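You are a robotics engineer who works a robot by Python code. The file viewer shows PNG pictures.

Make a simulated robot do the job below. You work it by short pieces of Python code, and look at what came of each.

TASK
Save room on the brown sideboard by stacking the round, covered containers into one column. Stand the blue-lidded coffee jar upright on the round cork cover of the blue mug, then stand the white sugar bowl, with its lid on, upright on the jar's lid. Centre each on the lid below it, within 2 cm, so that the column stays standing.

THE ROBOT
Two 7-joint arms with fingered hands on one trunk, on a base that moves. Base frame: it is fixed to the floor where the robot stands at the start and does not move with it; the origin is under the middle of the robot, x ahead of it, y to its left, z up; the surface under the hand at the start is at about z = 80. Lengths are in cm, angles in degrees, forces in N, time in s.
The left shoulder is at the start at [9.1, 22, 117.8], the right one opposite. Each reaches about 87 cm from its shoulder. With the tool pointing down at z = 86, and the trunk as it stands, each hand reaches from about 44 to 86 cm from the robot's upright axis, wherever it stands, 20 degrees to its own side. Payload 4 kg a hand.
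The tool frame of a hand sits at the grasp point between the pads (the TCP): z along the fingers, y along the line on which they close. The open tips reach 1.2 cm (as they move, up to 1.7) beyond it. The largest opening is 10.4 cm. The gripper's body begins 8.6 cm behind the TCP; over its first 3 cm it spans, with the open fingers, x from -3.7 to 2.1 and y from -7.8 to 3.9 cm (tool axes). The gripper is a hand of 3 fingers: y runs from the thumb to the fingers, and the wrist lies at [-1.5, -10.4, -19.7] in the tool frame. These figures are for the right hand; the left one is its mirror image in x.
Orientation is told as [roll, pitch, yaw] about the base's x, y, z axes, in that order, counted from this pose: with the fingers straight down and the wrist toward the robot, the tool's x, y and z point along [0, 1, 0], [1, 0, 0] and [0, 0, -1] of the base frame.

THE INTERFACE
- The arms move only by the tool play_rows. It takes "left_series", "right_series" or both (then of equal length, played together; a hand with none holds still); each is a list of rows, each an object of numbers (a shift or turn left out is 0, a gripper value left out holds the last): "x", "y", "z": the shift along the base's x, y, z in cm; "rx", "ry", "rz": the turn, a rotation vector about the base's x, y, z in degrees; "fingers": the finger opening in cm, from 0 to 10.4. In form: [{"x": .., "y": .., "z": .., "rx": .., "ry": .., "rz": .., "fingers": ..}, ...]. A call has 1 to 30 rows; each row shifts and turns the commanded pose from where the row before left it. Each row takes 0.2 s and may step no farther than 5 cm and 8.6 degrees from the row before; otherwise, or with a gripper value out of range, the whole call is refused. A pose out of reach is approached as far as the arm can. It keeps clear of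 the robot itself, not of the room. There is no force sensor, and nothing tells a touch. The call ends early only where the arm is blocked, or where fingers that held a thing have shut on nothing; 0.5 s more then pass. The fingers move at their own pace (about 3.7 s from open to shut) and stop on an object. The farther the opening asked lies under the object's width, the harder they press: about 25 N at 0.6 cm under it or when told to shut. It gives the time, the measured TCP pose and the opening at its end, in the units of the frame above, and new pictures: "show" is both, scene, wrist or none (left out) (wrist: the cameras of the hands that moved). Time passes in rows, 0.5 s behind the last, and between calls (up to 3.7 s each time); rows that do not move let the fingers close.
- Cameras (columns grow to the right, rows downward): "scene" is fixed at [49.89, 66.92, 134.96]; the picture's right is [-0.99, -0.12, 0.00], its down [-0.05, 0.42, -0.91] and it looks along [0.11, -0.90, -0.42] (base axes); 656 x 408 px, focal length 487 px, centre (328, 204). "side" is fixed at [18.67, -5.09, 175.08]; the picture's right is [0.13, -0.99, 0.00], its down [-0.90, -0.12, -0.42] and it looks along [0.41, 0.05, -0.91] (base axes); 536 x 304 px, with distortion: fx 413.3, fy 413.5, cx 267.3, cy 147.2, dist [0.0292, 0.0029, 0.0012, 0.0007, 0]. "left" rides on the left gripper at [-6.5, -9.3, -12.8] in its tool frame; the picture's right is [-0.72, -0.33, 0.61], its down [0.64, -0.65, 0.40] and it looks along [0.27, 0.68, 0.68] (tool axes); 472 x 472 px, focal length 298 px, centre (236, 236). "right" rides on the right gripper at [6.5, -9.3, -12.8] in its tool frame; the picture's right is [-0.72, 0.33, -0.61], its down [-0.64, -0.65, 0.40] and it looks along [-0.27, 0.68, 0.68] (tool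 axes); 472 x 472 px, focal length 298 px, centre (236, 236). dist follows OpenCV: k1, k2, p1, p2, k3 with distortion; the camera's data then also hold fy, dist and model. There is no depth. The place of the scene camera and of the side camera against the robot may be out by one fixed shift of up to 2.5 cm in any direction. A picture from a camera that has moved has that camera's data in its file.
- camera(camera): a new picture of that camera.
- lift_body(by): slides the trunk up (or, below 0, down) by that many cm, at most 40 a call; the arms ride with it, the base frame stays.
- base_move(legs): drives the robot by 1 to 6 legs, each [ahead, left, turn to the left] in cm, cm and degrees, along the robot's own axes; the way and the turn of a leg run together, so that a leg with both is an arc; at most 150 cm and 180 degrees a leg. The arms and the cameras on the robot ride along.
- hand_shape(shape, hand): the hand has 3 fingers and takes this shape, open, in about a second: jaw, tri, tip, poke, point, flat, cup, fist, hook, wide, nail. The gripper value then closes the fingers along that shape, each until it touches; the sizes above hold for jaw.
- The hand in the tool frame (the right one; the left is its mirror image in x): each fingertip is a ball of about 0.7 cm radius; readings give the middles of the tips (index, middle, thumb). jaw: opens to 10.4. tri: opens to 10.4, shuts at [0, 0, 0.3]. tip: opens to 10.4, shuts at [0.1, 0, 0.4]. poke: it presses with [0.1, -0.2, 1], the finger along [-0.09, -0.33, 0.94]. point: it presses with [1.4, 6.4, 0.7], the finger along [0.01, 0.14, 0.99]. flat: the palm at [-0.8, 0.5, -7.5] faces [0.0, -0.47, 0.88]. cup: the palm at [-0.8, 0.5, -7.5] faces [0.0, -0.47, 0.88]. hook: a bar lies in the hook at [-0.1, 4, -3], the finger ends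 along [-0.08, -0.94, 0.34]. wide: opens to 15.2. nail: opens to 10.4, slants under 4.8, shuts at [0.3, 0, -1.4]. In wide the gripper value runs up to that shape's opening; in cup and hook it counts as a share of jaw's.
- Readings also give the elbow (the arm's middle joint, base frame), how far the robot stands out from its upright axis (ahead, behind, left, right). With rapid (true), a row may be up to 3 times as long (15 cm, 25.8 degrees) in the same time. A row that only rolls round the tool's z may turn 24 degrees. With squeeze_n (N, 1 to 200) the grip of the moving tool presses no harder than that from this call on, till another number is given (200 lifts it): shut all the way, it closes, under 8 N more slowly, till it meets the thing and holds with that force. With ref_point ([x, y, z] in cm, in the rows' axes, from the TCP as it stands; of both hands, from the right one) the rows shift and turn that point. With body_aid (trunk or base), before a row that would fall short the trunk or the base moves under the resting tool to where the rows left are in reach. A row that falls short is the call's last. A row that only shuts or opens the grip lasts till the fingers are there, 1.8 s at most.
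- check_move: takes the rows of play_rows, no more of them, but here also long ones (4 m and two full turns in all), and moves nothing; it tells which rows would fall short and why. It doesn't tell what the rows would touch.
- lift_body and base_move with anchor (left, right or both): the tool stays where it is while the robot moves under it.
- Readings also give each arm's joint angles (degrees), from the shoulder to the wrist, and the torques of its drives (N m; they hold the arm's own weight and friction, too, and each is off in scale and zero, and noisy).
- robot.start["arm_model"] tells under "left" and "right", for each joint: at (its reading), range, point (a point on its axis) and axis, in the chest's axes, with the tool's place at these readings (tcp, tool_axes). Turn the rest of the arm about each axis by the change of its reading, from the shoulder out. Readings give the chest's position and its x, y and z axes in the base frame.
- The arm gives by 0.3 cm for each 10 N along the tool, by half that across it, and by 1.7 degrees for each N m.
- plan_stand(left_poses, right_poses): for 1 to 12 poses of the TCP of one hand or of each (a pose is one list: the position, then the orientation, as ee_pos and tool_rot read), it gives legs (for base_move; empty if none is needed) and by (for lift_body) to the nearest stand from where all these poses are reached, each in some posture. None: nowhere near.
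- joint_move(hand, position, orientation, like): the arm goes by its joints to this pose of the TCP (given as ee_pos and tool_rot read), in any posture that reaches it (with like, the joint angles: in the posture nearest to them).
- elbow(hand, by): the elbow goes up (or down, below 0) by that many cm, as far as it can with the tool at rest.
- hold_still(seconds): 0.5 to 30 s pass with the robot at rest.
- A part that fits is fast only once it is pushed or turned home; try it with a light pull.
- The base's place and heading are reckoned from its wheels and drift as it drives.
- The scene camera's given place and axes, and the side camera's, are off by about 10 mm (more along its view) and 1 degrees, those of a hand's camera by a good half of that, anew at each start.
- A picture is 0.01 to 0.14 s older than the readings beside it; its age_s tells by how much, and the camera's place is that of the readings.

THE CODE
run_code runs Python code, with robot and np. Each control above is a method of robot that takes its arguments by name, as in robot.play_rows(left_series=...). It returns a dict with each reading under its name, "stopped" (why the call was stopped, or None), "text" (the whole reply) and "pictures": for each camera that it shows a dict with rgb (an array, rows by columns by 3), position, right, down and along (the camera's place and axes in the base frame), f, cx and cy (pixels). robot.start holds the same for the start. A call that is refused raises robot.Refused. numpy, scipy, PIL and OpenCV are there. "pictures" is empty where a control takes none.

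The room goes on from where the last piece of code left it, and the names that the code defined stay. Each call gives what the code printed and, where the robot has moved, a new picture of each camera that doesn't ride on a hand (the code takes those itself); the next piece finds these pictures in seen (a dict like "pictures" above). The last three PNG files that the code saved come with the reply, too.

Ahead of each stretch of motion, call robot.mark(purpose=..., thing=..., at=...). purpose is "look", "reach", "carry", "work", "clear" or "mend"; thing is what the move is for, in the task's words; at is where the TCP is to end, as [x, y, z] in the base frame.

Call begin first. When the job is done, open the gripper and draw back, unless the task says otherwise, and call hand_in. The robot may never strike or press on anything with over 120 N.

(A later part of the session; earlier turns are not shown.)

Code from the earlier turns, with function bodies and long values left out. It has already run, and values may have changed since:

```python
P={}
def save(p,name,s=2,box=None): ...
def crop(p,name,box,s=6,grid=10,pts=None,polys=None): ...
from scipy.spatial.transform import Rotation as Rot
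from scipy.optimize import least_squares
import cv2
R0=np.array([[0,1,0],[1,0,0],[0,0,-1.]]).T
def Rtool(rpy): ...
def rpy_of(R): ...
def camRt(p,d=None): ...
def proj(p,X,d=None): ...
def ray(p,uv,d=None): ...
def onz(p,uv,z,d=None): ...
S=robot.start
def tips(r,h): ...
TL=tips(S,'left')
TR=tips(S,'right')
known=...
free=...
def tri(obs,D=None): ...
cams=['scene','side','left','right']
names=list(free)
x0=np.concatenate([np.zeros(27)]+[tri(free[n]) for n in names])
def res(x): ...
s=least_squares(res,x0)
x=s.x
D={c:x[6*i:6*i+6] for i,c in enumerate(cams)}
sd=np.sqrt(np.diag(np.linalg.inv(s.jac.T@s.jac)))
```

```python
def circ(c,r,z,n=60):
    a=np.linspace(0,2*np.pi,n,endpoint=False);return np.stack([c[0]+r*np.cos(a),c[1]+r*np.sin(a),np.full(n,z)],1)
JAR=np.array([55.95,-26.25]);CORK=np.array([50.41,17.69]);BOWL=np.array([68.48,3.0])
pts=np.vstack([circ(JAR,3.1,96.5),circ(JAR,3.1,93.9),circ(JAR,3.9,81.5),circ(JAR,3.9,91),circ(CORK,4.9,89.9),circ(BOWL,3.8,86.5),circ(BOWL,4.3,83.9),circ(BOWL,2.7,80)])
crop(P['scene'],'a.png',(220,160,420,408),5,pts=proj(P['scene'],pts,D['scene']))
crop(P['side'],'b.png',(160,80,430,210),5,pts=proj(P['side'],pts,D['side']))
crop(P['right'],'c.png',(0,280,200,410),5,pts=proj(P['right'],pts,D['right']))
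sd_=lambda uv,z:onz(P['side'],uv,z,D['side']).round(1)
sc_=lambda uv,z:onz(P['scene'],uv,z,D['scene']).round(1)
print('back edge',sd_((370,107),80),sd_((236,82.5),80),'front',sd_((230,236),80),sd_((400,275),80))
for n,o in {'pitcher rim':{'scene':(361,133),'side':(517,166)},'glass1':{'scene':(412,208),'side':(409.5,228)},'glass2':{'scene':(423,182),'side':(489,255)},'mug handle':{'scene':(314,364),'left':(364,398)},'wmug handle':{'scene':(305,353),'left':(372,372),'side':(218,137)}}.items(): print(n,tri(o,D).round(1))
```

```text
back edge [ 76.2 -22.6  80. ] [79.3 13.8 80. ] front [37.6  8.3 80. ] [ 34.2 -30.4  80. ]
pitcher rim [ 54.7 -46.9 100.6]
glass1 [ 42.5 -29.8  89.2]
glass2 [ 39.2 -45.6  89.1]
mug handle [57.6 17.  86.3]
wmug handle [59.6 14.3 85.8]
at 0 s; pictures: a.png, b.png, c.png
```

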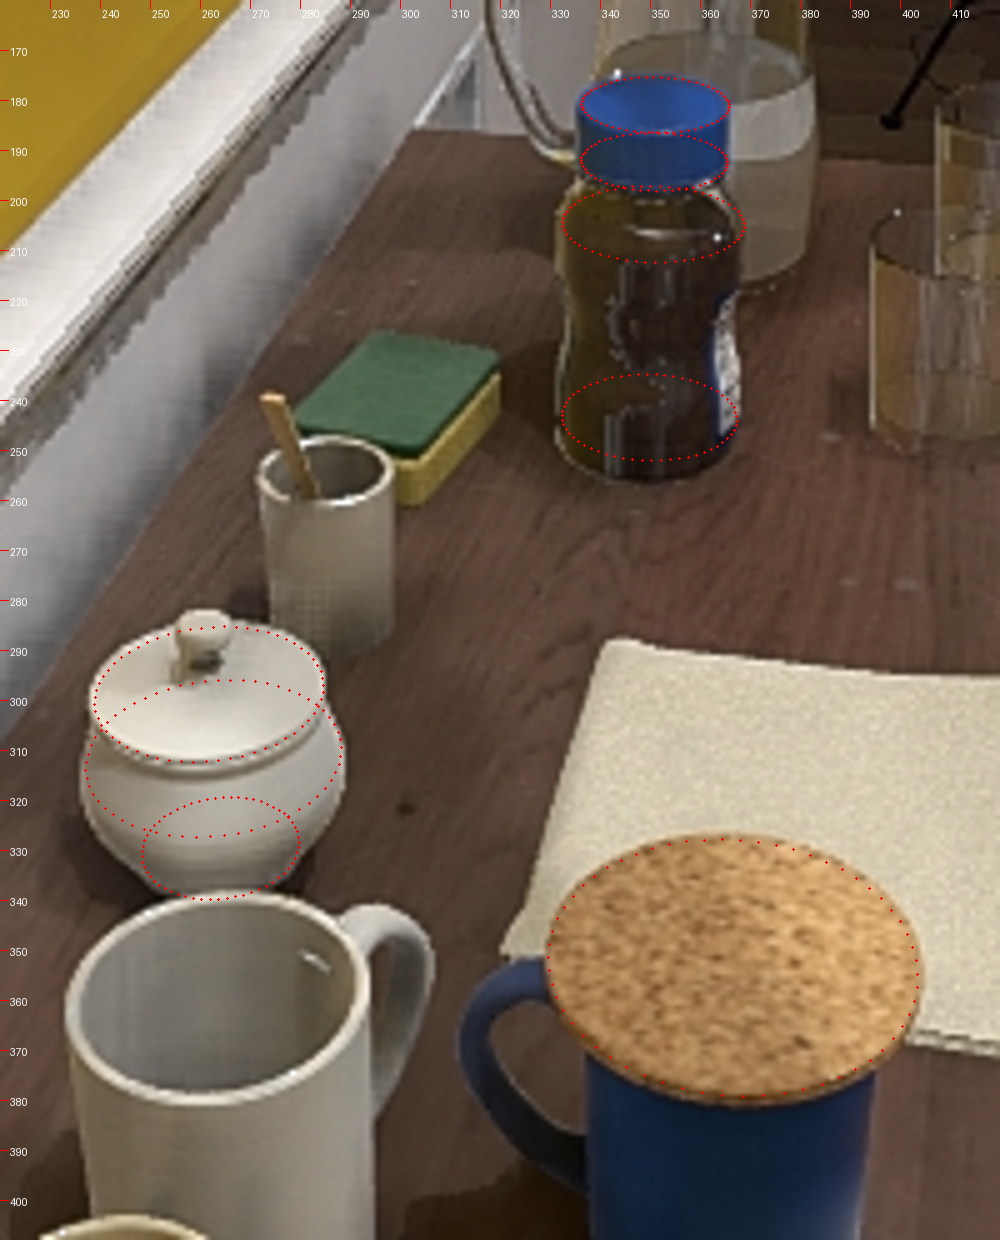

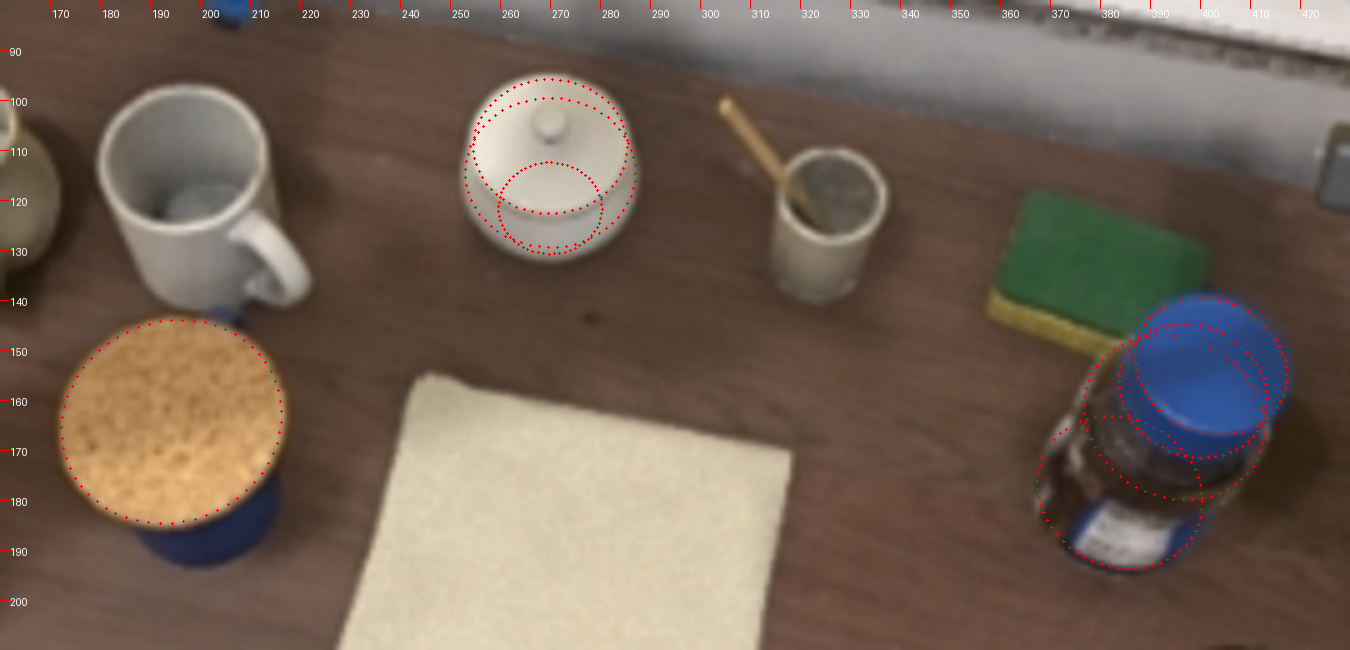

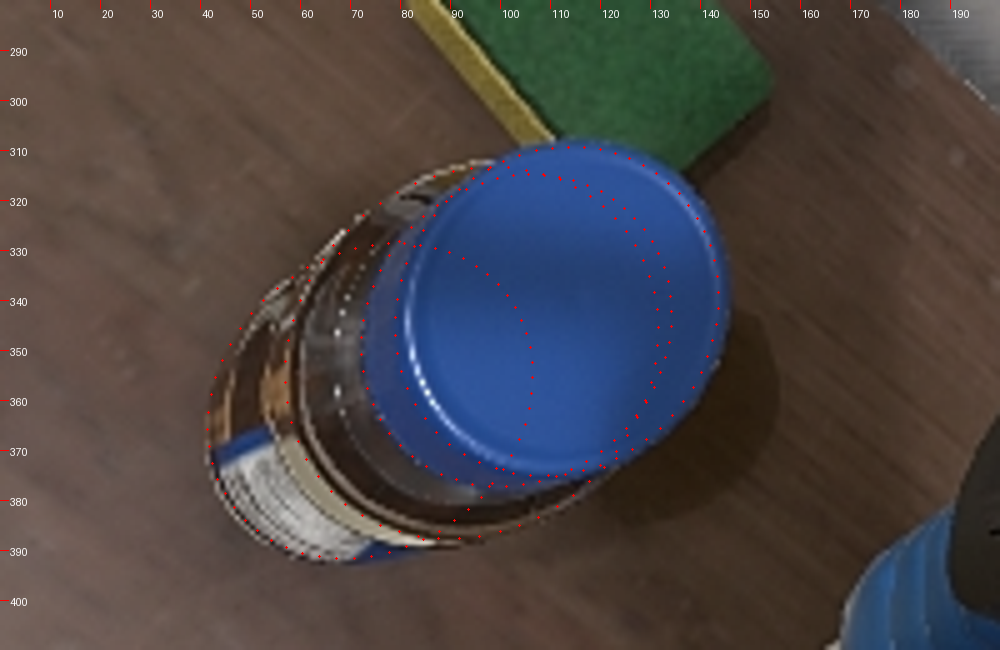

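```python
def ony(p,uv,y,d=None):
    t,v=ray(p,uv,d);return t+v*(y-t[1])/v[1]
pl=np.array(S['left_ee_pos']);RL=Rtool(S['left_tool_rot'])
for n,uv,xx in [('mtip',(254,118),1.1),('mdip',(246.7,106),2),('mpip',(246.5,81),2.3),('mmcp',(271,47),1.8),('idip',(261,102),0),('ipip',(266.7,81.7),-.3),('imcp',(279,50),-1.2),('ttip',(352.3,116.5),0),('tip',(346,99.7),.8),('tmcp',(338.7,70),0),('tcmc',(327,35),0)]:
    print(n,((ony(P['scene'],uv,pl[1]+xx,D['scene'])-pl)@RL).round(1))
def Rg(psi,th,al=0):
    p,t=np.radians([psi,th]);z=np.array([np.cos(t)*np.cos(p),np.cos(t)*np.sin(p),-np.sin(t)]);y=np.array([np.sin(p),-np.cos(p),0])
    return np.array([np.cross(y,z),y,z]).T@Rot.from_euler('x',-al,degrees=True).as_matrix()
def row(p0,R0_,p1,R1,f=None):
    d=np.array(p1)-p0;rv=Rot.from_matrix(R1@R0_.T).as_rotvec(degrees=True)
    r=dict(zip(['x','y','z','rx','ry','rz'],[float(v) for v in list(d)+list(rv)]))
    if f is not None: r['fingers']=float(f)
    return r
def rows_of(poses): return [row(*a[:2],*b[:2],b[2] if len(b)>2 else None) for a,b in zip(poses[:-1],poses[1:])]
cmd={h:(np.array(S[h+'_ee_pos']),Rtool(S[h+'_tool_rot'])) for h in('left','right')}
Rj=Rg(50,38);gj=np.array([*JAR,89.])
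ps=[cmd['right'],(gj-11*Rj[:,2],Rj),(gj,Rj),(gj+[0,0,14],Rj),(np.array([*CORK,103]),Rg(75,38)),(np.array([*CORK,98.9]),Rg(75,38)),(np.array([*CORK,98.9])-12*Rg(75,38)[:,2],Rg(75,38))]
for i in range(2,len(ps)+1):
    r=robot.check_move(right_series=rows_of(ps[:i]));print(r['text'])
print(r)
for tgt,rp in [((38,42,118),(0,0,20)),((40,44,116),(0,-20,20)),((36,42,110),(0,0,0))]:
    print(robot.check_move(left_series=rows_of([cmd['left'],(np.array(tgt),Rtool(rp))]))['text'])
```

```text
mtip [1.1 5.9 0.4]
mdip [ 2.   6.4 -1.2]
mpip [ 2.3  6.1 -4.2]
mmcp [ 1.8  3.2 -7.9]
idip [-0.   5.2 -1.3]
ipip [-0.3  4.4 -3.7]
imcp [-1.2  2.9 -7.2]
ttip [ 0.  -5.9  0.2]
tip [ 0.8 -5.2 -2. ]
tmcp [ 0.  -4.3 -5.2]
tcmc [ 0.  -2.9 -9. ]
every row is in reach
right fingertips at the last pose, as now bent (base frame): [[55.1, -36.1, 96.1], [54.6, -36.9, 94.7], [45.9, -28.9, 95.7]]
every row is in reach
right fingertips at the last pose, as now bent (base frame): [[60.7, -29.5, 89.4], [60.1, -30.3, 88.0], [51.4, -22.3, 89.0]]
every row is in reach
right fingertips at the last pose, as now bent (base frame): [[60.7, -29.5, 103.4], [60.1, -30.3, 102.0], [51.4, -22.3, 103.0]]
every row is in reach
right fingertips at the last pose, as now bent (base frame): [[56.1, 16.8, 103.4], [55.9, 15.9, 102.0], [44.7, 19.4, 103.0]]
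every row is in reach
right fingertips at the last pose, as now bent (base frame): [[56.1, 16.8, 99.3], [55.9, 15.9, 97.9], [44.7, 19.4, 98.9]]
every row is in reach
right fingertips at the last pose, as now bent (base frame): [[53.6, 7.7, 106.7], [53.5, 6.7, 105.3], [42.2, 10.3, 106.2]]
{'stopped': None, 'text': 'every row is in reach\nright fingertips at the last pose, as now bent (base frame): [[53.6, 7.7, 106.7], [53.5, 6.7, 105.3], [42.2, 10.3, 106.2]]', 'every row is in reach': '', 'right fingertips at the last pose, as now bent (base frame)': [[53.6, 7.7, 106.7], [53.5, 6.7, 105.3], [42.2, 10.3, 106.2]], 'pictures': {}}
every row is in reach
left fingertips at the last pose, as now bent (base frame): [[43.6, 43.5, 117.7], [43.1, 45.1, 117.6], [32.4, 40.1, 117.8]]
every row is in reach
left fingertips at the last pose, as now bent (base frame): [[45.4, 45.4, 117.7], [44.9, 47.0, 117.7], [34.8, 42.2, 113.8]]
every row is in reach
left fingertips at the last pose, as now bent (base frame): [[41.8, 41.5, 109.7], [41.9, 43.2, 109.6], [30.1, 42.1, 109.8]]
at 0 s; pictures: scene, side
```

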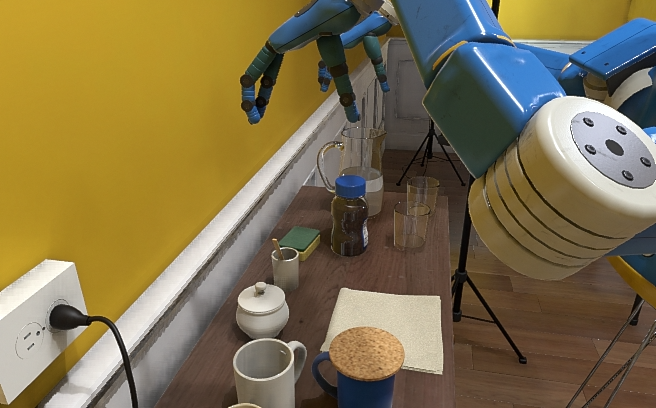

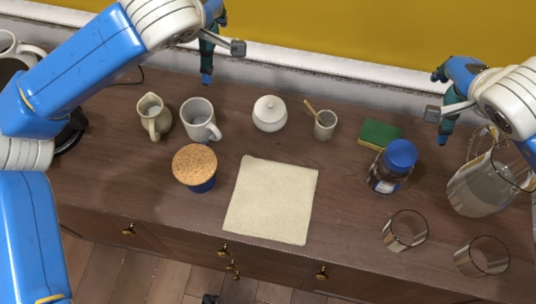

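```python
def hand_pts(w=10.4,h='right'):
    k=(10.4-w)/2
    segs={'thumb':[((0,-5.9+k,.2),.7),((0,-5.2+.77*k,-2),.85),((0,-4.3+.42*k,-5.2),1.1),((0,-2.9,-9),1.7)],
    'mid':[((-1.1,5.9-k,.4),.7),((-1.4,6.4-.85*k,-1.2),.75),((-1.8,6.1-.5*k,-4.2),.85),((-1.8,3.2,-7.9),1.1)],
    'idx':[((.6,5.85-k,.35),.7),((.8,5.3-.7*k,-1.3),.75),((1,4.5-.3*k,-3.7),.85),((1.2,2.9,-7.5),1.1)],
    'palm':[((1.,2.9,-8),1.4),((.3,-3.5,-12),2)],'palm2':[((-2.4,2.9,-8),1.4),((-2.4,-3.5,-12),2)],
    'wrist':[((-1.5,-5,-12.6),3),((-1.5,-7.2,-15.3),4.3),((-1.5,-10.4,-19.7),6)],
    'cam':[((6.5,-9.6,-13.2),1.5),((0,-8,-16),1)]}
    out={}
    for n,sg in segs.items():
        q=[]
        for (a,ra),(b,rb) in zip(sg[:-1],sg[1:]):
            for t in np.linspace(0,1,8): q.append([*(np.array(a)*(1-t)+np.array(b)*t),ra*(1-t)+rb*t])
        q=np.array(q)
        if h=='left': q[:,0]*=-1
        out[n]=q
    return out
def rev(c,prof):
    prof=np.array(prof,float);poly=np.vstack([prof,(prof*[-1,1])[::-1]]).astype(np.float32)
    return lambda X:np.array([-cv2.pointPolygonTest(poly,(float(np.hypot(*(x[:2]-c))),float(x[2])),True) for x in X])
def cap(a,b,r):
    a=np.array(a,float);b=np.array(b,float)
    return lambda X:np.linalg.norm(X-a-np.clip((X-a)@(b-a)/((b-a)@(b-a)),0,1)[:,None]*(b-a),axis=1)-r
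jprof=np.array([(3.5,0),(4.05,1),(4.05,3),(3.6,6.7),(4,10),(4,11.5),(3,13.3),(3.15,13.8),(3.15,16.5)])
bprof=np.array([(2.7,0),(4.1,2.2),(4.4,3.5),(4.2,4.8),(3.7,6),(3.85,6.3)]);lprof=np.array([(3.9,6.3),(3.9,6.6),(.7,7.8),(.9,9.2)])
OB={'jar':rev(JAR,jprof+[0,80]),'glass1':rev([42.5,-29.8],[(3.3,80),(3.9,89.3)]),'glass2':rev([39.2,-45.6],[(3.3,80),(3.9,89.3)]),
'pitcher':rev([54.7,-46.9],[(6,80),(6,101)]),'cup':rev([67.3,-10.9],[(2.6,80),(2.6,87)]),'stick':cap((67.85,-5.1,93.3),(67.1,-12.5,80.5),.4),
'wmug':rev([63.9,20.1],[(4.1,80),(4.1,89.5)]),'whandle':cap((60,14.8,87),(60,14.8,83),1.3),'bowl':rev(BOWL,bprof+[0,80]),'blid':rev(BOWL,lprof+[0,80]),
'mug':rev(CORK,[(4,80),(4,89.3),(5,89.3),(5,89.9)]),'col':rev(CORK,jprof+[0,89.9]),'table':lambda X:X[:,2]-80,'wall':lambda X:78.1+.085*X[:,1]-X[:,0]}
def clear(p,R,w=10.4,h='right',lim=5,skip=()):
    o={}
    for n,q in hand_pts(w,h).items():
        X=p+q[:,:3]@R.T
        for m,f in OB.items():
            if m in skip: continue
            d=(f(X)-q[:,3]).min()
            if d<lim and(m not in o or d<o[m][0]): o[m]=(round(float(d),1),n)
    return o
for psi in(35,50,60):
  for th in(35,42):
    R=Rg(psi,th);print('jar',psi,th,clear(gj,R),clear(gj,R,7.7)['jar'],'| pre',clear(gj-6*R[:,2],R))
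gb=np.array([*BOWL,83.3])
for psi in(0,15,25,40,60,90):
  for th in(40,55,70):
    R=Rg(psi,th);print('bowl',psi,th,clear(gb,R,lim=7),clear(gb,R,9)['blid'],'| pre',min(clear(gb-k*R[:,2],R,lim=30)['stick'] for k in(3,6,9,12)),min(clear(gb-k*R[:,2],R,lim=30)['col'] for k in(3,6,9,12)))
```

```text
jar 35 35 {'jar': (0.3, 'idx'), 'glass1': (2.1, 'palm2')} (-0.4, 'thumb') | pre {'jar': (2.8, 'idx'), 'glass1': (4.2, 'thumb'), 'pitcher': (3.8, 'mid')}
jar 35 42 {'jar': (0.2, 'idx'), 'glass1': (3.3, 'palm2')} (-0.4, 'idx') | pre {'jar': (2.7, 'idx'), 'pitcher': (4.0, 'mid')}
jar 50 35 {'jar': (0.3, 'idx'), 'glass1': (2.7, 'wrist')} (-0.4, 'thumb') | pre {'jar': (2.8, 'idx'), 'glass1': (3.5, 'thumb'), 'pitcher': (2.6, 'mid')}
jar 50 42 {'jar': (0.2, 'idx'), 'glass1': (3.9, 'palm2')} (-0.4, 'idx') | pre {'jar': (2.7, 'idx'), 'glass1': (4.3, 'thumb'), 'pitcher': (3.0, 'mid')}
jar 60 35 {'jar': (0.3, 'idx'), 'glass1': (2.8, 'wrist'), 'pitcher': (4.9, 'palm2')} (-0.4, 'thumb') | pre {'jar': (2.8, 'idx'), 'glass1': (3.2, 'thumb'), 'pitcher': (1.1, 'palm2')}
jar 60 42 {'jar': (0.2, 'idx'), 'glass1': (4.1, 'wrist')} (-0.4, 'idx') | pre {'jar': (2.7, 'idx'), 'glass1': (3.9, 'thumb'), 'pitcher': (1.7, 'palm2')}
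bowl 0 40 {'whandle': (2.4, 'wrist'), 'bowl': (0.3, 'idx'), 'blid': (0.2, 'idx'), 'table': (1.5, 'mid'), 'cup': (4.2, 'mid'), 'stick': (5.4, 'idx'), 'mug': (-1.3, 'wrist'), 'wmug': (4.4, 'wrist'), 'col': (-5.1, 'wrist')} (0.0, 'idx') | pre (4.7, 'idx') (-5.3, 'wrist')
bowl 0 55 {'whandle': (3.7, 'wrist'), 'bowl': (0.1, 'idx'), 'blid': (-0.0, 'idx'), 'table': (1.6, 'mid'), 'cup': (4.2, 'mid'), 'stick': (4.9, 'palm'), 'wmug': (4.6, 'wrist'), 'mug': (2.8, 'wrist'), 'col': (-2.9, 'wrist')} (-0.2, 'idx') | pre (3.8, 'idx') (-4.8, 'wrist')
bowl 0 70 {'bowl': (0.1, 'idx'), 'blid': (-0.1, 'idx'), 'table': (1.8, 'mid'), 'cup': (4.2, 'mid'), 'stick': (3.9, 'palm'), 'wmug': (5.4, 'wrist'), 'whandle': (5.7, 'wrist'), 'mug': (6.6, 'wrist'), 'col': (0.8, 'wrist')} (-0.3, 'idx') | pre (2.2, 'idx') (-0.2, 'wrist')
bowl 15 40 {'whandle': (5.5, 'wrist'), 'bowl': (0.3, 'idx'), 'blid': (0.2, 'idx'), 'table': (1.5, 'mid'), 'cup': (3.6, 'mid'), 'stick': (4.3, 'mid'), 'wall': (6.6, 'idx'), 'mug': (0.2, 'wrist'), 'col': (-1.1, 'wrist')} (0.0, 'idx') | pre (3.3, 'idx') (0.0, 'wrist')
bowl 15 55 {'bowl': (0.1, 'idx'), 'blid': (-0.0, 'idx'), 'table': (1.6, 'mid'), 'cup': (3.6, 'mid'), 'stick': (3.7, 'mid'), 'wall': (6.5, 'idx'), 'whandle': (5.7, 'wrist'), 'mug': (3.4, 'wrist'), 'col': (-1.3, 'wrist')} (-0.2, 'idx') | pre (2.1, 'idx') (-1.5, 'wrist')
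bowl 15 70 {'bowl': (0.1, 'idx'), 'blid': (-0.1, 'idx'), 'table': (1.8, 'mid'), 'cup': (3.8, 'mid'), 'stick': (3.3, 'mid'), 'wall': (6.5, 'idx'), 'wmug': (7.0, 'wrist'), 'whandle': (6.5, 'wrist'), 'mug': (6.4, 'wrist'), 'col': (0.1, 'wrist')} (-0.3, 'idx') | pre (1.1, 'idx') (0.0, 'wrist')
bowl 25 40 {'whandle': (6.8, 'thumb'), 'bowl': (0.3, 'idx'), 'blid': (0.2, 'idx'), 'table': (1.5, 'mid'), 'cup': (3.1, 'mid'), 'stick': (3.7, 'mid'), 'wall': (5.7, 'idx'), 'mug': (2.6, 'wrist'), 'col': (2.2, 'wrist')} (0.0, 'idx') | pre (2.1, 'idx') (3.7, 'wrist')
bowl 25 55 {'whandle': (6.8, 'thumb'), 'bowl': (0.1, 'idx'), 'blid': (-0.0, 'idx'), 'table': (1.6, 'mid'), 'cup': (3.3, 'mid'), 'stick': (3.2, 'palm'), 'wall': (5.6, 'idx'), 'mug': (4.4, 'wrist'), 'col': (0.9, 'wrist')} (-0.2, 'idx') | pre (1.1, 'idx') (1.3, 'wrist')
bowl 25 70 {'whandle': (6.8, 'thumb'), 'bowl': (0.1, 'idx'), 'blid': (-0.1, 'idx'), 'table': (1.8, 'mid'), 'cup': (3.7, 'mid'), 'stick': (3.1, 'mid'), 'wall': (5.7, 'idx'), 'mug': (6.7, 'wrist'), 'col': (0.7, 'wrist')} (-0.3, 'idx') | pre (0.0, 'mid') (1.1, 'wrist')
bowl 40 40 {'whandle': (6.6, 'thumb'), 'bowl': (0.3, 'idx'), 'blid': (0.2, 'idx'), 'table': (1.5, 'mid'), 'cup': (3.0, 'mid'), 'stick': (2.6, 'palm'), 'wall': (4.6, 'idx')} (0.0, 'idx') | pre (0.4, 'idx') (8.4, 'cam')
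bowl 40 55 {'whandle': (6.6, 'thumb'), 'bowl': (0.1, 'idx'), 'blid': (-0.0, 'idx'), 'table': (1.6, 'mid'), 'cup': (3.5, 'mid'), 'stick': (2.6, 'palm'), 'wall': (4.5, 'idx'), 'col': (5.0, 'wrist')} (-0.2, 'idx') | pre (-0.7, 'idx') (5.9, 'wrist')
bowl 40 70 {'whandle': (6.7, 'thumb'), 'bowl': (0.1, 'idx'), 'blid': (-0.1, 'idx'), 'table': (1.8, 'mid'), 'cup': (4.3, 'mid'), 'stick': (2.4, 'palm2'), 'wall': (4.5, 'idx'), 'col': (3.0, 'wrist')} (-0.3, 'idx') | pre (-0.8, 'mid') (3.7, 'wrist')
bowl 60 40 {'cup': (1.8, 'palm2'), 'stick': (1.6, 'palm2'), 'bowl': (0.3, 'idx'), 'blid': (0.2, 'idx'), 'table': (1.5, 'mid'), 'wall': (3.6, 'idx')} (0.0, 'idx') | pre (-1.0, 'idx') (12.5, 'cam')
bowl 60 55 {'stick': (1.4, 'palm2'), 'bowl': (0.1, 'idx'), 'blid': (-0.0, 'idx'), 'table': (1.6, 'mid'), 'cup': (3.0, 'palm2'), 'wall': (3.6, 'idx')} (-0.2, 'idx') | pre (-0.7, 'palm2') (9.9, 'cam')
bowl 60 70 {'stick': (1.8, 'palm2'), 'bowl': (0.1, 'idx'), 'blid': (-0.1, 'idx'), 'table': (1.8, 'mid'), 'cup': (5.0, 'palm2'), 'wall': (3.6, 'idx')} (-0.3, 'idx') | pre (-0.3, 'palm2') (8.3, 'cam')
bowl 90 40 {'cup': (0.2, 'palm2'), 'stick': (-1.0, 'palm2'), 'bowl': (0.3, 'idx'), 'blid': (0.2, 'idx'), 'table': (1.5, 'mid'), 'wall': (2.6, 'mid'), 'jar': (3.9, 'wrist')} (0.0, 'idx') | pre (-1.2, 'palm') (17.0, 'thumb')
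bowl 90 55 {'cup': (3.1, 'palm2'), 'stick': (-0.7, 'palm2'), 'bowl': (0.1, 'idx'), 'blid': (-0.0, 'idx'), 'table': (1.6, 'mid'), 'wall': (2.6, 'mid')} (-0.2, 'idx') | pre (-1.1, 'palm2') (15.0, 'cam')
bowl 90 70 {'stick': (0.2, 'palm2'), 'bowl': (0.1, 'idx'), 'blid': (-0.1, 'idx'), 'table': (1.8, 'mid'), 'wall': (2.6, 'mid'), 'cup': (5.8, 'palm2')} (-0.3, 'idx') | pre (-0.0, 'palm2') (11.0, 'cam')
at 0 s; pictures: none, as the robot has not moved
```

```python
for psi in(28,35,42):
  for th in(24,30):
    R=Rg(psi,th);print('bowl',psi,th,clear(gb,R,11.6,lim=8,skip=['jar']),clear(gb,R,9)['blid'],'| pre',[min(clear(gb-k*R[:,2],R,11.6,lim=30)[o] for k in(3,6,9,12)) for o in('stick','cup','mug')])
AM=S['arm_model']
def fk(h,q,st=S):
    m=AM[h];R=np.eye(3);t=np.zeros(3);pts=[]
    for i in range(7):
        a=np.array(m['axis'][i]);p=np.array(m['point'][i]);pts.append(R@p+t)
        Ri=Rot.from_rotvec(a/np.linalg.norm(a)*np.radians(q[i]-m['at'][i])).as_matrix()
        t=R@(p-Ri@p)+t;R=R@Ri
    C=np.array(st['chest axes']).T;c=np.array(st['chest position'])
    return C@(R@np.array(m['tcp'])+t)+c,C@R@np.array(m['tool_axes']).T,np.array(pts)@C.T+c
def ik(h,p,R,q0,st=S):
    lo,hi=np.array(AM[h]['range']).T
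    def f(q):
        a,B,_=fk(h,q,st);return np.concatenate([a-p,Rot.from_matrix(B@R.T).as_rotvec(degrees=True)*.5,(q-q0)*.01])
    return least_squares(f,np.clip(q0,lo+.1,hi-.1),bounds=(lo,hi)).x
def slerp(Ra,Rb,t): return Rot.from_rotvec(Rot.from_matrix(Rb@Ra.T).as_rotvec()*t).as_matrix()@Ra
def follow(h,ps,q):
    for a,b in zip(ps[:-1],ps[1:]):
        for t in np.linspace(0,1,9)[1:]: q=ik(h,a[0]*(1-t)+b[0]*t,slerp(a[1],b[1],t),q)
        e=fk(h,q);print(np.round(b[0],1),q.round(0),'elbow',e[2][3].round(0),'wrist',e[2][5].round(0),'err',np.linalg.norm(e[0]-b[0]).round(2))
    return q
Rj=Rg(38,40);Rp=Rg(65,40);Rb=Rg(35,28);Rq=Rg(60,28)
ps=[cmd['right'],(gj-10*Rj[:,2],Rj),(gj,Rj),(gj+[0,0,14],Rj),(np.array([*CORK,98.9]),Rp),(np.array([*CORK,98.9])-10*Rp[:,2],Rp),(gb-10*Rb[:,2],Rb),(gb,Rb),(np.array([62,5,112]),Rb),(np.array([*CORK,110]),Rq),(np.array([*CORK,110])-15*Rq[:,2],Rq)]
follow('right',ps,np.array(S['right_joint angles']))
print(robot.check_move(right_series=rows_of(ps))['text'])
for tgt,rp in [((38,42,118),(0,0,20)),((33,45,112),(0,0,20)),((34,42,105),(0,-10,10))]:
    follow('left',[cmd['left'],(np.array(tgt),Rtool(rp))],np.array(S['left_joint angles']))
    print(robot.check_move(left_series=rows_of([cmd['left'],(np.array(tgt),Rtool(rp))]))['text'])
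print('kettle',sd_((84,127),81),sd_((55,155),81),onz(P['left'],(185,442),81,D['left']))
```

```text
bowl 28 24 {'wmug': (6.6, 'thumb'), 'whandle': (6.2, 'thumb'), 'bowl': (0.6, 'idx'), 'blid': (0.9, 'idx'), 'table': (1.4, 'mid'), 'cup': (2.7, 'mid'), 'stick': (4.0, 'mid'), 'wall': (5.2, 'idx'), 'mug': (3.6, 'wrist'), 'col': (4.6, 'wrist')} (0.6, 'idx') | pre [(2.3, 'idx'), (1.5, 'mid'), (5.6, 'wrist')]
bowl 28 30 {'wmug': (6.6, 'thumb'), 'whandle': (6.2, 'thumb'), 'bowl': (0.6, 'idx'), 'blid': (0.7, 'idx'), 'table': (1.4, 'mid'), 'cup': (2.7, 'mid'), 'stick': (3.8, 'mid'), 'wall': (5.2, 'idx'), 'mug': (3.3, 'wrist'), 'col': (4.0, 'wrist')} (0.4, 'idx') | pre [(1.9, 'idx'), (1.5, 'mid'), (5.4, 'wrist')]
bowl 35 24 {'wmug': (6.9, 'thumb'), 'whandle': (6.0, 'thumb'), 'bowl': (0.6, 'idx'), 'blid': (0.9, 'idx'), 'table': (1.4, 'mid'), 'cup': (2.7, 'mid'), 'stick': (3.6, 'palm'), 'wall': (4.6, 'idx'), 'mug': (6.1, 'wrist'), 'col': (7.1, 'wrist')} (0.6, 'idx') | pre [(1.2, 'idx'), (0.6, 'mid'), (8.2, 'wrist')]
bowl 35 30 {'wmug': (6.9, 'thumb'), 'whandle': (6.0, 'thumb'), 'bowl': (0.6, 'idx'), 'blid': (0.7, 'idx'), 'table': (1.4, 'mid'), 'cup': (2.7, 'mid'), 'stick': (3.4, 'palm'), 'wall': (4.6, 'idx'), 'mug': (5.7, 'wrist'), 'col': (6.5, 'wrist')} (0.4, 'idx') | pre [(0.8, 'idx'), (0.5, 'mid'), (7.9, 'wrist')]
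bowl 42 24 {'wmug': (7.4, 'thumb'), 'whandle': (6.1, 'thumb'), 'bowl': (0.6, 'idx'), 'blid': (0.9, 'idx'), 'table': (1.4, 'mid'), 'cup': (2.6, 'mid'), 'stick': (2.9, 'palm'), 'wall': (4.1, 'idx')} (0.6, 'idx') | pre [(0.3, 'idx'), (-0.7, 'mid'), (10.8, 'wrist')]
bowl 42 30 {'stick': (2.7, 'palm'), 'wmug': (7.4, 'thumb'), 'whandle': (6.1, 'thumb'), 'bowl': (0.6, 'idx'), 'blid': (0.7, 'idx'), 'table': (1.4, 'mid'), 'cup': (2.7, 'mid'), 'wall': (4.0, 'idx')} (0.4, 'idx') | pre [(0.1, 'idx'), (-0.5, 'mid'), (10.4, 'wrist')]
[ 49.9 -31.   95.4] [ -11.   55.    3.  139. -160.   65.  -72.] elbow [  5. -49.  98.] wrist [ 31. -33. 107.] err 0.0
[ 56.  -26.2  89. ] [   2.   49.  -12.  125. -164.   62.  -73.] elbow [ 11. -46.  95.] wrist [ 38. -30. 102.] err 1.17
[ 56.  -26.2 103. ] [  20.   73.  -18.  136. -151.   74.  -52.] elbow [ 17. -52. 108.] wrist [ 37. -28. 115.] err 0.0
[50.4 17.7 98.9] [  72.   21.  -73.  115. -164.   88.  -33.] elbow [ 40. -24. 109.] wrist [ 34.   8. 110.] err 0.0
[ 47.2  10.7 105.3] [  73.   33.  -65.  132. -155.   95.  -35.] elbow [ 40. -30. 112.] wrist [ 31.   1. 117.] err 0.0
[61.2 -2.1 88. ] [  94.   28. -122.  108. -164.   83.   31.] elbow [ 41. -25. 120.] wrist [40. -4. 96.] err 0.0
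[68.5  3.  83.3] [  88.   17. -120.   82. -162.   71.   26.] elbow [ 41. -20. 114.] wrist [48.  1. 91.] err 0.0
[ 62   5 112] [ 118.   37. -104.  112. -135.   81.   11.] elbow [ 37. -25. 135.] wrist [ 41.   3. 120.] err 0.0
[ 50.4  17.7 110. ] [ 119.   28.  -99.  120. -144.   75.   12.] elbow [ 37. -20. 134.] wrist [ 32.   7. 118.] err 0.0
[ 43.8   6.2 117. ] [ 141.   50. -108.  144. -135.   67.   18.] elbow [ 27. -29. 145.] wrist [ 26.  -4. 125.] err 0.37
right hand would fall short: row 2, 3, 10 (row 2: joint 5 at its end (1 is at the shoulder); short by 7.6 cm and 0.0 degrees; another posture of the arm reaches the last pose; with body_aid the robot looks for a place from which the rows are in reach)
right fingertips at the last pose, as now bent (base frame): [[49.0, 3.8, 117.5], [48.7, 3.2, 116.0], [38.7, 9.4, 117.0]]
[ 38  42 118] [  11.   81.   42.  126.   81. -115.   46.] elbow [ 12.  54. 114.] wrist [ 28.  40. 138.] err 0.01
every row is in reach
left fingertips at the last pose, as now bent (base frame): [[43.6, 43.5, 117.7], [43.1, 45.1, 117.6], [32.4, 40.1, 117.8]]
[ 33  45 112] [  -7.   68.   58.  135.   77. -115.   37.] elbow [  6.  53. 106.] wrist [ 23.  43. 132.] err 0.01
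every row is in reach
left fingertips at the last pose, as now bent (base frame): [[38.6, 46.5, 111.7], [38.1, 48.1, 111.6], [27.4, 43.1, 111.8]]
[ 34  42 105] [-61.  70.  71. 144.  74. -62.  36.] elbow [ -9.  51. 116.] wrist [ 21.  42. 123.] err 0.42
left hand would fall short: row 1 (row 1: joint 1, 4 at its end (1 is at the shoulder); short by 4.8 cm and 2.0 degrees; the last pose is in reach with the trunk moved by -5.0 cm; with body_aid the robot looks for a place from which the rows are in reach)
left fingertips at the last pose, as now bent (base frame): [[39.7, 42.5, 105.7], [39.6, 44.2, 105.7], [28.3, 41.1, 103.8]]
kettle [60.2 50.  81. ] [51.7 54.6 81. ] [67.6498151  55.47308426 81.        ]
at 0 s; pictures: scene, side
```

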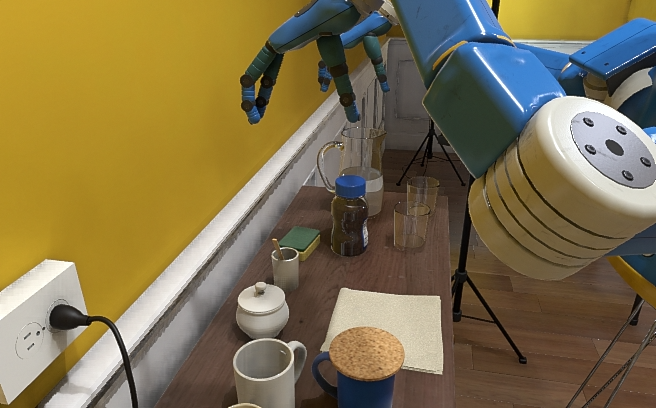

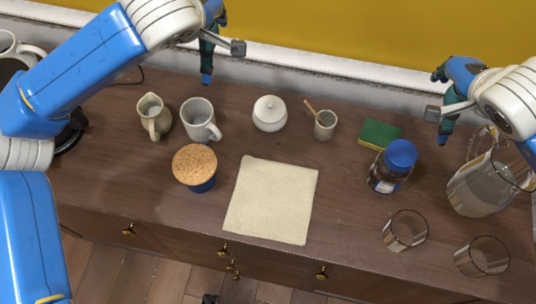

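```python
def RgL(psi,th):
    M=np.diag([1,-1,1.]);return M@Rg(-psi,th)@np.diag([-1,1,1.])
print(rpy_of(RgL(-90,90)))
for psi in(-15,-5,5,15):
  for th in(26,32):
    R=RgL(psi,th);print('bowl',psi,th,clear(gb,R,11.6,'left',lim=8,skip=['col']),clear(gb,R,9,'left')['blid'],'| pre',[min(clear(gb-k*R[:,2],R,11.6,'left',lim=40)[o] for k in(3,6,9,12)) for o in('stick','whandle','mug')])
Rb=RgL(0,30);Rw=RgL(-25,30);Rq=RgL(-30,30)
ps=[cmd['left'],(gb-6*Rb[:,2]+[0,0,7],Rb),(gb,Rb),(np.array([64,10,100]),Rb),(np.array([60,38,112]),Rw),(np.array([*CORK,110]),Rq),(np.array([*CORK,110])-10*Rq[:,2],Rq)]
follow('left',ps,np.array(S['left_joint angles']))
print(robot.check_move(left_series=rows_of(ps))['text'])
for pj,pp,th in[(50,80,42),(55,85,42),(60,90,42)]:
    Rj=Rg(pj,th);Rp=Rg(pp,th)
    ps=[cmd['right'],(gj-6*Rj[:,2]+[0,0,7],Rj),(gj,Rj),(gj+[0,0,14],Rj),(np.array([*CORK,98.9]),Rp),(np.array([*CORK,98.9])-10*Rp[:,2],Rp),(np.array([52,-18,112]),Rp)]
    follow('right',ps,np.array(S['right_joint angles']))
    print(robot.check_move(right_series=rows_of(ps))['text'])
```

```text
[-3.50835465e-15  0.00000000e+00  3.50835465e-15]
bowl -15 26 {'cup': (4.3, 'thumb'), 'stick': (5.5, 'thumb'), 'bowl': (0.6, 'idx'), 'blid': (0.8, 'idx'), 'table': (1.4, 'mid'), 'wmug': (5.0, 'mid'), 'whandle': (4.3, 'palm2'), 'wall': (7.5, 'idx')} (0.5, 'idx') | pre [(6.2, 'thumb'), (0.4, 'mid'), (0.4, 'mid')]
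bowl -15 32 {'cup': (4.3, 'thumb'), 'stick': (5.5, 'thumb'), 'bowl': (0.6, 'idx'), 'blid': (0.6, 'idx'), 'table': (1.5, 'mid'), 'wmug': (5.0, 'mid'), 'whandle': (4.4, 'palm2'), 'wall': (7.4, 'idx')} (0.3, 'idx') | pre [(6.0, 'thumb'), (0.7, 'mid'), (1.3, 'mid')]
bowl -5 26 {'cup': (4.2, 'thumb'), 'stick': (5.4, 'thumb'), 'bowl': (0.6, 'idx'), 'blid': (0.8, 'idx'), 'table': (1.4, 'mid'), 'wmug': (5.4, 'mid'), 'whandle': (4.6, 'mid')} (0.5, 'idx') | pre [(5.2, 'thumb'), (2.1, 'mid'), (1.9, 'mid')]
bowl -5 32 {'cup': (4.2, 'thumb'), 'stick': (5.4, 'thumb'), 'bowl': (0.6, 'idx'), 'blid': (0.6, 'idx'), 'table': (1.5, 'mid'), 'wmug': (5.4, 'mid'), 'whandle': (4.6, 'mid')} (0.3, 'idx') | pre [(5.1, 'thumb'), (2.1, 'mid'), (2.3, 'mid')]
bowl 5 26 {'cup': (4.4, 'thumb'), 'stick': (5.3, 'thumb'), 'bowl': (0.6, 'idx'), 'blid': (0.8, 'idx'), 'table': (1.4, 'mid'), 'wall': (7.9, 'thumb'), 'wmug': (5.8, 'mid'), 'whandle': (4.6, 'mid'), 'jar': (8.0, 'wrist')} (0.5, 'idx') | pre [(4.6, 'thumb'), (3.5, 'mid'), (4.1, 'mid')]
bowl 5 32 {'cup': (4.4, 'thumb'), 'stick': (5.2, 'cam'), 'bowl': (0.6, 'idx'), 'blid': (0.6, 'idx'), 'table': (1.5, 'mid'), 'wall': (7.9, 'thumb'), 'wmug': (5.8, 'mid'), 'whandle': (4.6, 'mid'), 'jar': (7.9, 'wrist')} (0.3, 'idx') | pre [(4.5, 'thumb'), (3.6, 'mid'), (4.2, 'mid')]
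bowl 15 26 {'cup': (4.5, 'thumb'), 'stick': (4.9, 'cam'), 'bowl': (0.6, 'idx'), 'blid': (0.8, 'idx'), 'table': (1.4, 'mid'), 'wall': (6.8, 'thumb'), 'wmug': (6.1, 'mid'), 'whandle': (5.1, 'mid'), 'jar': (4.7, 'wrist')} (0.5, 'idx') | pre [(3.7, 'thumb'), (4.7, 'mid'), (6.4, 'mid')]
bowl 15 32 {'cup': (4.5, 'wrist'), 'stick': (4.1, 'cam'), 'bowl': (0.6, 'idx'), 'blid': (0.6, 'idx'), 'table': (1.5, 'mid'), 'wall': (6.8, 'thumb'), 'wmug': (6.1, 'mid'), 'whandle': (5.1, 'mid'), 'jar': (4.8, 'wrist')} (0.3, 'idx') | pre [(3.4, 'thumb'), (4.7, 'mid'), (6.3, 'mid')]
[63.3  3.  93.3] [  48.    9.  -53.   89.  -26. -115.  155.] elbow [33. 21. 96.] wrist [ 45.  -7. 102.] err 0.0
[68.5  3.  83.3] [ 47.   3. -55.  65. -26. -97. 166.] elbow [32. 19. 95.] wrist [51. -7. 92.] err 0.0
[ 64  10 100] [  44.   15.  -41.  102.  -29. -115.  140.] elbow [32. 25. 95.] wrist [ 46.  -0. 109.] err 0.01
[ 60  38 112] [ 18.  51.  12. 125.  26. -82. 105.] elbow [19. 47. 99.] wrist [ 39.  36. 121.] err 0.0
[ 50.4  17.7 110. ] [  25.   -9.   -3.  144.  -27. -103.   71.] elbow [23. 16. 89.] wrist [ 32.  17. 119.] err 2.53
[ 42.9  22.  115. ] [  54.  -23.   19.  144.  -45. -115.   39.] elbow [31.  7. 99.] wrist [ 31.  20. 129.] err 7.99
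left hand would fall short: row 5, 6 (row 5: joint 4 at its end (1 is at the shoulder); short by 7.9 cm and 2.0 degrees; the last pose is in reach with the trunk moved by -15.0 cm; with body_aid the robot looks for a place from which the rows are in reach)
left fingertips at the last pose, as now bent (base frame): [[46.3, 26.8, 115.4], [45.6, 27.3, 113.9], [40.1, 16.9, 114.9]]
[ 53.1 -29.7 100. ] [  -2.   62.    5.  133. -140.   62.  -84.] elbow [  9. -51. 101.] wrist [ 35. -35. 112.] err 0.0
[ 56.  -26.2  89. ] [   0.   49.  -10.  124. -159.   54.  -84.] elbow [ 10. -46.  95.] wrist [ 38. -32. 101.] err 0.0
[ 56.  -26.2 103. ] [  12.   59.   -1.  131. -141.   71.  -82.] elbow [ 15. -50. 101.] wrist [ 38. -32. 115.] err 0.0
[50.4 17.7 98.9] [  54.   19.  -56.  115. -164.   77.  -66.] elbow [ 36. -26. 100.] wrist [ 37.   4. 111.] err 0.0
[ 49.1  10.4 105.6] [  55.   30.  -46.  128. -152.   84.  -68.] elbow [ 36. -32. 103.] wrist [ 36.  -3. 118.] err 0.0
[ 52 -18 112] [  26.   66.   -0.  128. -106.   67. -103.] elbow [ 20. -51. 107.] wrist [ 39. -32. 124.] err 0.0
every row is in reach
right fingertips at the last pose, as now bent (base frame): [[57.7, -18.3, 112.3], [57.6, -19.4, 111.0], [46.1, -16.8, 111.9]]
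[ 53.4 -29.9 100. ] [  -2.   63.    7.  130. -133.   58.  -92.] elbow [  9. -51. 102.] wrist [ 36. -37. 112.] err 0.0
[ 56.  -26.2  89. ] [  -0.   50.   -8.  122. -151.   50.  -93.] elbow [ 10. -47.  95.] wrist [ 38. -33. 101.] err 0.0
[ 56.  -26.2 103. ] [  11.   59.    1.  129. -136.   67.  -88.] elbow [ 15. -50. 101.] wrist [ 38. -33. 115.] err 0.0
[50.4 17.7 98.9] [  46.   14.  -48.  114. -163.   76.  -82.] elbow [ 33. -25.  96.] wrist [ 39.   3. 111.] err 0.0
[ 49.8  10.3 105.6] [  47.   23.  -37.  126. -151.   84.  -84.] elbow [ 34. -29.  98.] wrist [ 38.  -4. 118.] err 0.0
[ 52 -18 112] [  28.   50.    8.  125. -107.   82. -115.] elbow [ 23. -46. 100.] wrist [ 40. -33. 124.] err 0.0
every row is in reach
right fingertips at the last pose, as now bent (base frame): [[57.7, -17.8, 112.3], [57.7, -18.9, 111.0], [46.0, -17.3, 111.9]]
[ 53.7 -30.1 100. ] [  -2.   63.    8.  126. -125.   54. -100.] elbow [  9. -51. 102.] wrist [ 37. -38. 112.] err 0.0
[ 56.  -26.2  89. ] [   0.   50.   -7.  119. -143.   47. -102.] elbow [ 10. -47.  96.] wrist [ 39. -35. 101.] err 0.0
[ 56.  -26.2 103. ] [  10.   60.    2.  127. -129.   63.  -95.] elbow [ 15. -50. 101.] wrist [ 39. -35. 115.] err 0.0
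[50.4 17.7 98.9] [  46.   15.  -46.  113. -158.   72.  -87.] elbow [ 33. -25.  96.] wrist [ 40.   2. 111.] err 0.0
[ 50.4  10.3 105.6] [  47.   24.  -35.  123. -145.   79.  -90.] elbow [ 34. -30.  98.] wrist [ 40.  -5. 118.] err 0.0
[ 52 -18 112] [  28.   51.    7.  122. -102.   80. -120.] elbow [ 23. -46. 101.] wrist [ 42. -34. 124.] err 0.0
every row is in reach
right fingertips at the last pose, as now bent (base frame): [[57.7, -17.3, 112.3], [57.8, -18.4, 111.0], [46.0, -17.8, 111.9]]
at 0 s; pictures: scene, side
```

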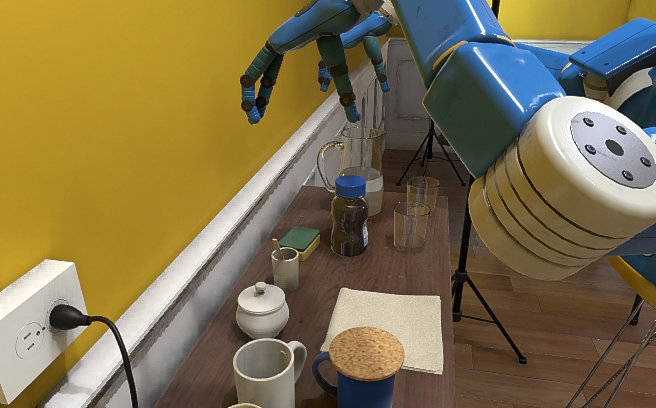

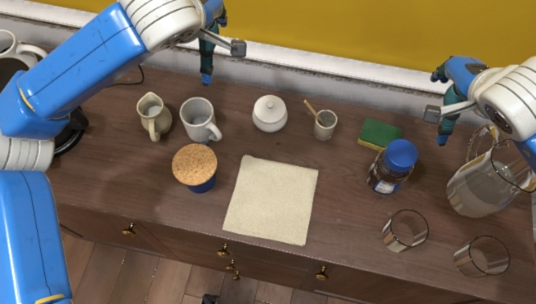

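```python
def swivel(h,q,st=S):
    pts=fk(h,q,st)[2];s,e,w=pts[1],pts[3],pts[5];u=(w-s)/np.linalg.norm(w-s)
    dn=np.array([0,0,-1.]);dn=dn-u*(u@dn);dn/=np.linalg.norm(dn);o=np.cross(u,dn)*(1 if h=='left' else -1)
    return np.degrees(np.arctan2((e-s)@o,(e-s)@dn))
def scan(h,p,R,q0,dz=0,sws=(30,50,70,90,110,130,150)):
    lo,hi=np.array(AM[h]['range']).T;q=np.array(q0,float);p=np.array(p)-[0,0,dz];out=[]
    for sw in sws:
        def f(q):
            a,B,_=fk(h,q);return np.concatenate([a-p,Rot.from_matrix(B@R.T).as_rotvec(degrees=True)*.5,[(swivel(h,q)-sw)*.3]])
        q=least_squares(f,q).x;m=np.minimum(q-lo,hi-q);out.append(f"{sw}:{m.min():.0f}(j{m.argmin()+1})")
    return ' '.join(out)
print(swivel('left',S['left_joint angles']),swivel('right',S['right_joint angles']))
qr=[10,40,-10,110,-160,60,-80];ql=[40,10,-30,80,-10,-90,140]
for dz in(0,-10):
  print('dz',dz)
  for psi in(55,65):print('R jar',psi,scan('right',gj,Rg(psi,42),qr,dz))
  for psi in(85,100,115):print('R cork',psi,scan('right',[*CORK,99],Rg(psi,42),qr,dz))
  for psi,th in((35,28),(35,36),(45,32)):print('R bowl',psi,th,scan('right',gb,Rg(psi,th),qr,dz))
  for psi in(60,85):print('R top',psi,scan('right',[*CORK,110],Rg(psi,30),qr,dz))
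  for psi in(0,-10,-20):
    R=RgL(psi,32)
    print('L bowl',psi,scan('left',gb,R,ql,dz));print('  pre',psi,scan('left',gb-5*R[:,2]+[0,0,9],R,ql,dz))
  for psi in(-45,-60,-75):print('L top',psi,scan('left',[*CORK,110],RgL(psi,32),[10,50,10,130,20,-80,90],dz))
```

```text
69.04747624848336 69.8643793985244
dz 0
R jar 55 30:14(j5) 50:14(j5) 70:10(j5) 90:0(j5) 110:-16(j5) 130:-33(j5) 150:-43(j5)
R jar 65 30:27(j4) 50:27(j4) 70:27(j4) 90:17(j5) 110:-13(j5) 130:-47(j5) 150:-60(j5)
R cork 85 30:-4(j5) 50:3(j5) 70:7(j5) 90:10(j5) 110:10(j5) 130:6(j5) 150:-1(j5)
R cork 100 30:14(j5) 50:20(j5) 70:22(j5) 90:21(j5) 110:12(j5) 130:-5(j5) 150:-27(j5)
R cork 115 30:32(j2) 50:41(j5) 70:41(j4) 90:41(j4) 110:39(j5) 130:-33(j5) 150:-76(j5)
R bowl 35 28 30:-50(j5) 50:-40(j5) 70:-30(j5) 90:-19(j5) 110:-8(j5) 130:3(j5) 150:11(j3)
R bowl 35 36 30:-43(j5) 50:-32(j5) 70:-21(j5) 90:-10(j5) 110:1(j5) 130:12(j5) 150:12(j3)
R bowl 45 32 30:-39(j5) 50:-33(j5) 70:-26(j5) 90:-18(j5) 110:-11(j5) 130:-3(j5) 150:3(j5)
R top 60 30:-28(j5) 50:-15(j5) 70:-3(j5) 90:8(j5) 110:17(j5) 130:23(j5) 150:25(j4)
R top 85 30:2(j5) 50:8(j5) 70:12(j5) 90:14(j5) 110:11(j5) 130:4(j5) 150:-8(j5)
L bowl 0 30:15(j7) 50:5(j7) 70:-5(j7) 90:-17(j7) 110:-27(j7) 130:-35(j7) 150:-40(j7)
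  pre 0 30:5(j6) 50:-2(j6) 70:-4(j6) 90:-15(j7) 110:-28(j7) 130:-37(j7) 150:-43(j7)
L bowl -10 30:22(j7) 50:11(j7) 70:-1(j7) 90:-13(j7) 110:-25(j7) 130:-35(j7) 150:-43(j7)
  pre -10 30:13(j6) 50:6(j6) 70:3(j6) 90:-10(j7) 110:-24(j7) 130:-36(j7) 150:-44(j7)
L bowl -20 30:29(j7) 50:17(j7) 70:4(j7) 90:-9(j7) 110:-22(j7) 130:-35(j7) 150:-45(j7)
  pre -20 30:22(j6) 50:15(j6) 70:12(j7) 90:-4(j7) 110:-20(j7) 130:-33(j7) 150:-45(j7)
L top -45 30:-5(j4) 50:-5(j4) 70:-5(j4) 90:-6(j4) 110:-7(j4) 130:-19(j7) 150:-42(j7)
L top -60 30:0(j4) 50:1(j4) 70:1(j4) 90:0(j4) 110:-2(j4) 130:-23(j3) 150:-53(j7)
L top -75 30:9(j4) 50:9(j4) 70:9(j4) 90:9(j4) 110:7(j4) 130:-48(j7) 150:-80(j7)
dz -10
R jar 55 30:16(j4) 50:16(j4) 70:16(j4) 90:15(j4) 110:6(j5) 130:-18(j5) 150:-37(j5)
R jar 65 30:21(j4) 50:21(j4) 70:21(j4) 90:20(j4) 110:17(j5) 130:-33(j5) 150:-60(j5)
R cork 85 30:2(j5) 50:12(j5) 70:20(j5) 90:25(j5) 110:27(j5) 130:25(j5) 150:16(j5)
R cork 100 30:19(j5) 50:28(j5) 70:32(j4) 90:32(j4) 110:32(j4) 130:23(j5) 150:-15(j5)
R cork 115 30:30(j2) 50:41(j4) 70:40(j4) 90:40(j4) 110:40(j4) 130:38(j3) 150:20(j3)
R bowl 35 28 30:-42(j5) 50:-32(j5) 70:-21(j5) 90:-10(j5) 110:0(j5) 130:10(j5) 150:15(j3)
R bowl 35 36 30:-37(j5) 50:-25(j5) 70:-13(j5) 90:-1(j5) 110:10(j5) 130:19(j5) 150:17(j3)
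R bowl 45 32 30:-31(j5) 50:-23(j5) 70:-15(j5) 90:-8(j5) 110:-1(j5) 130:5(j5) 150:10(j5)
R top 60 30:-23(j5) 50:-7(j5) 70:8(j5) 90:20(j5) 110:27(j4) 130:27(j4) 150:25(j1)
R top 85 30:8(j5) 50:18(j5) 70:26(j5) 90:27(j4) 110:27(j4) 130:27(j5) 150:11(j5)
L bowl 0 30:12(j6) 50:6(j6) 70:2(j7) 90:-11(j7) 110:-23(j7) 130:-32(j7) 150:-37(j7)
  pre 0 30:-2(j6) 50:-9(j6) 70:-11(j6) 90:-8(j7) 110:-21(j7) 130:-30(j7) 150:-35(j7)
L bowl -10 30:20(j6) 50:13(j6) 70:7(j7) 90:-7(j7) 110:-20(j7) 130:-31(j7) 150:-39(j7)
  pre -10 30:4(j6) 50:-2(j6) 70:-3(j6) 90:-3(j7) 110:-17(j7) 130:-28(j7) 150:-36(j7)
L bowl -20 30:28(j6) 50:22(j6) 70:12(j7) 90:-3(j7) 110:-17(j7) 130:-30(j7) 150:-40(j7)
  pre -20 30:12(j6) 50:6(j6) 70:6(j6) 90:2(j7) 110:-13(j7) 130:-25(j7) 150:-36(j7)
L top -45 30:-2(j6) 50:0(j4) 70:-0(j4) 90:-1(j4) 110:-2(j4) 130:-17(j3) 150:-28(j3)
L top -60 30:5(j4) 50:5(j4) 70:5(j4) 90:5(j4) 110:8(j4) 130:7(j4) 150:-56(j7)
L top -75 30:13(j4) 50:13(j4) 70:13(j4) 90:13(j4) 110:15(j4) 130:-8(j5) 150:-94(j5)
at 0 s; pictures: none, as the robot has not moved
```

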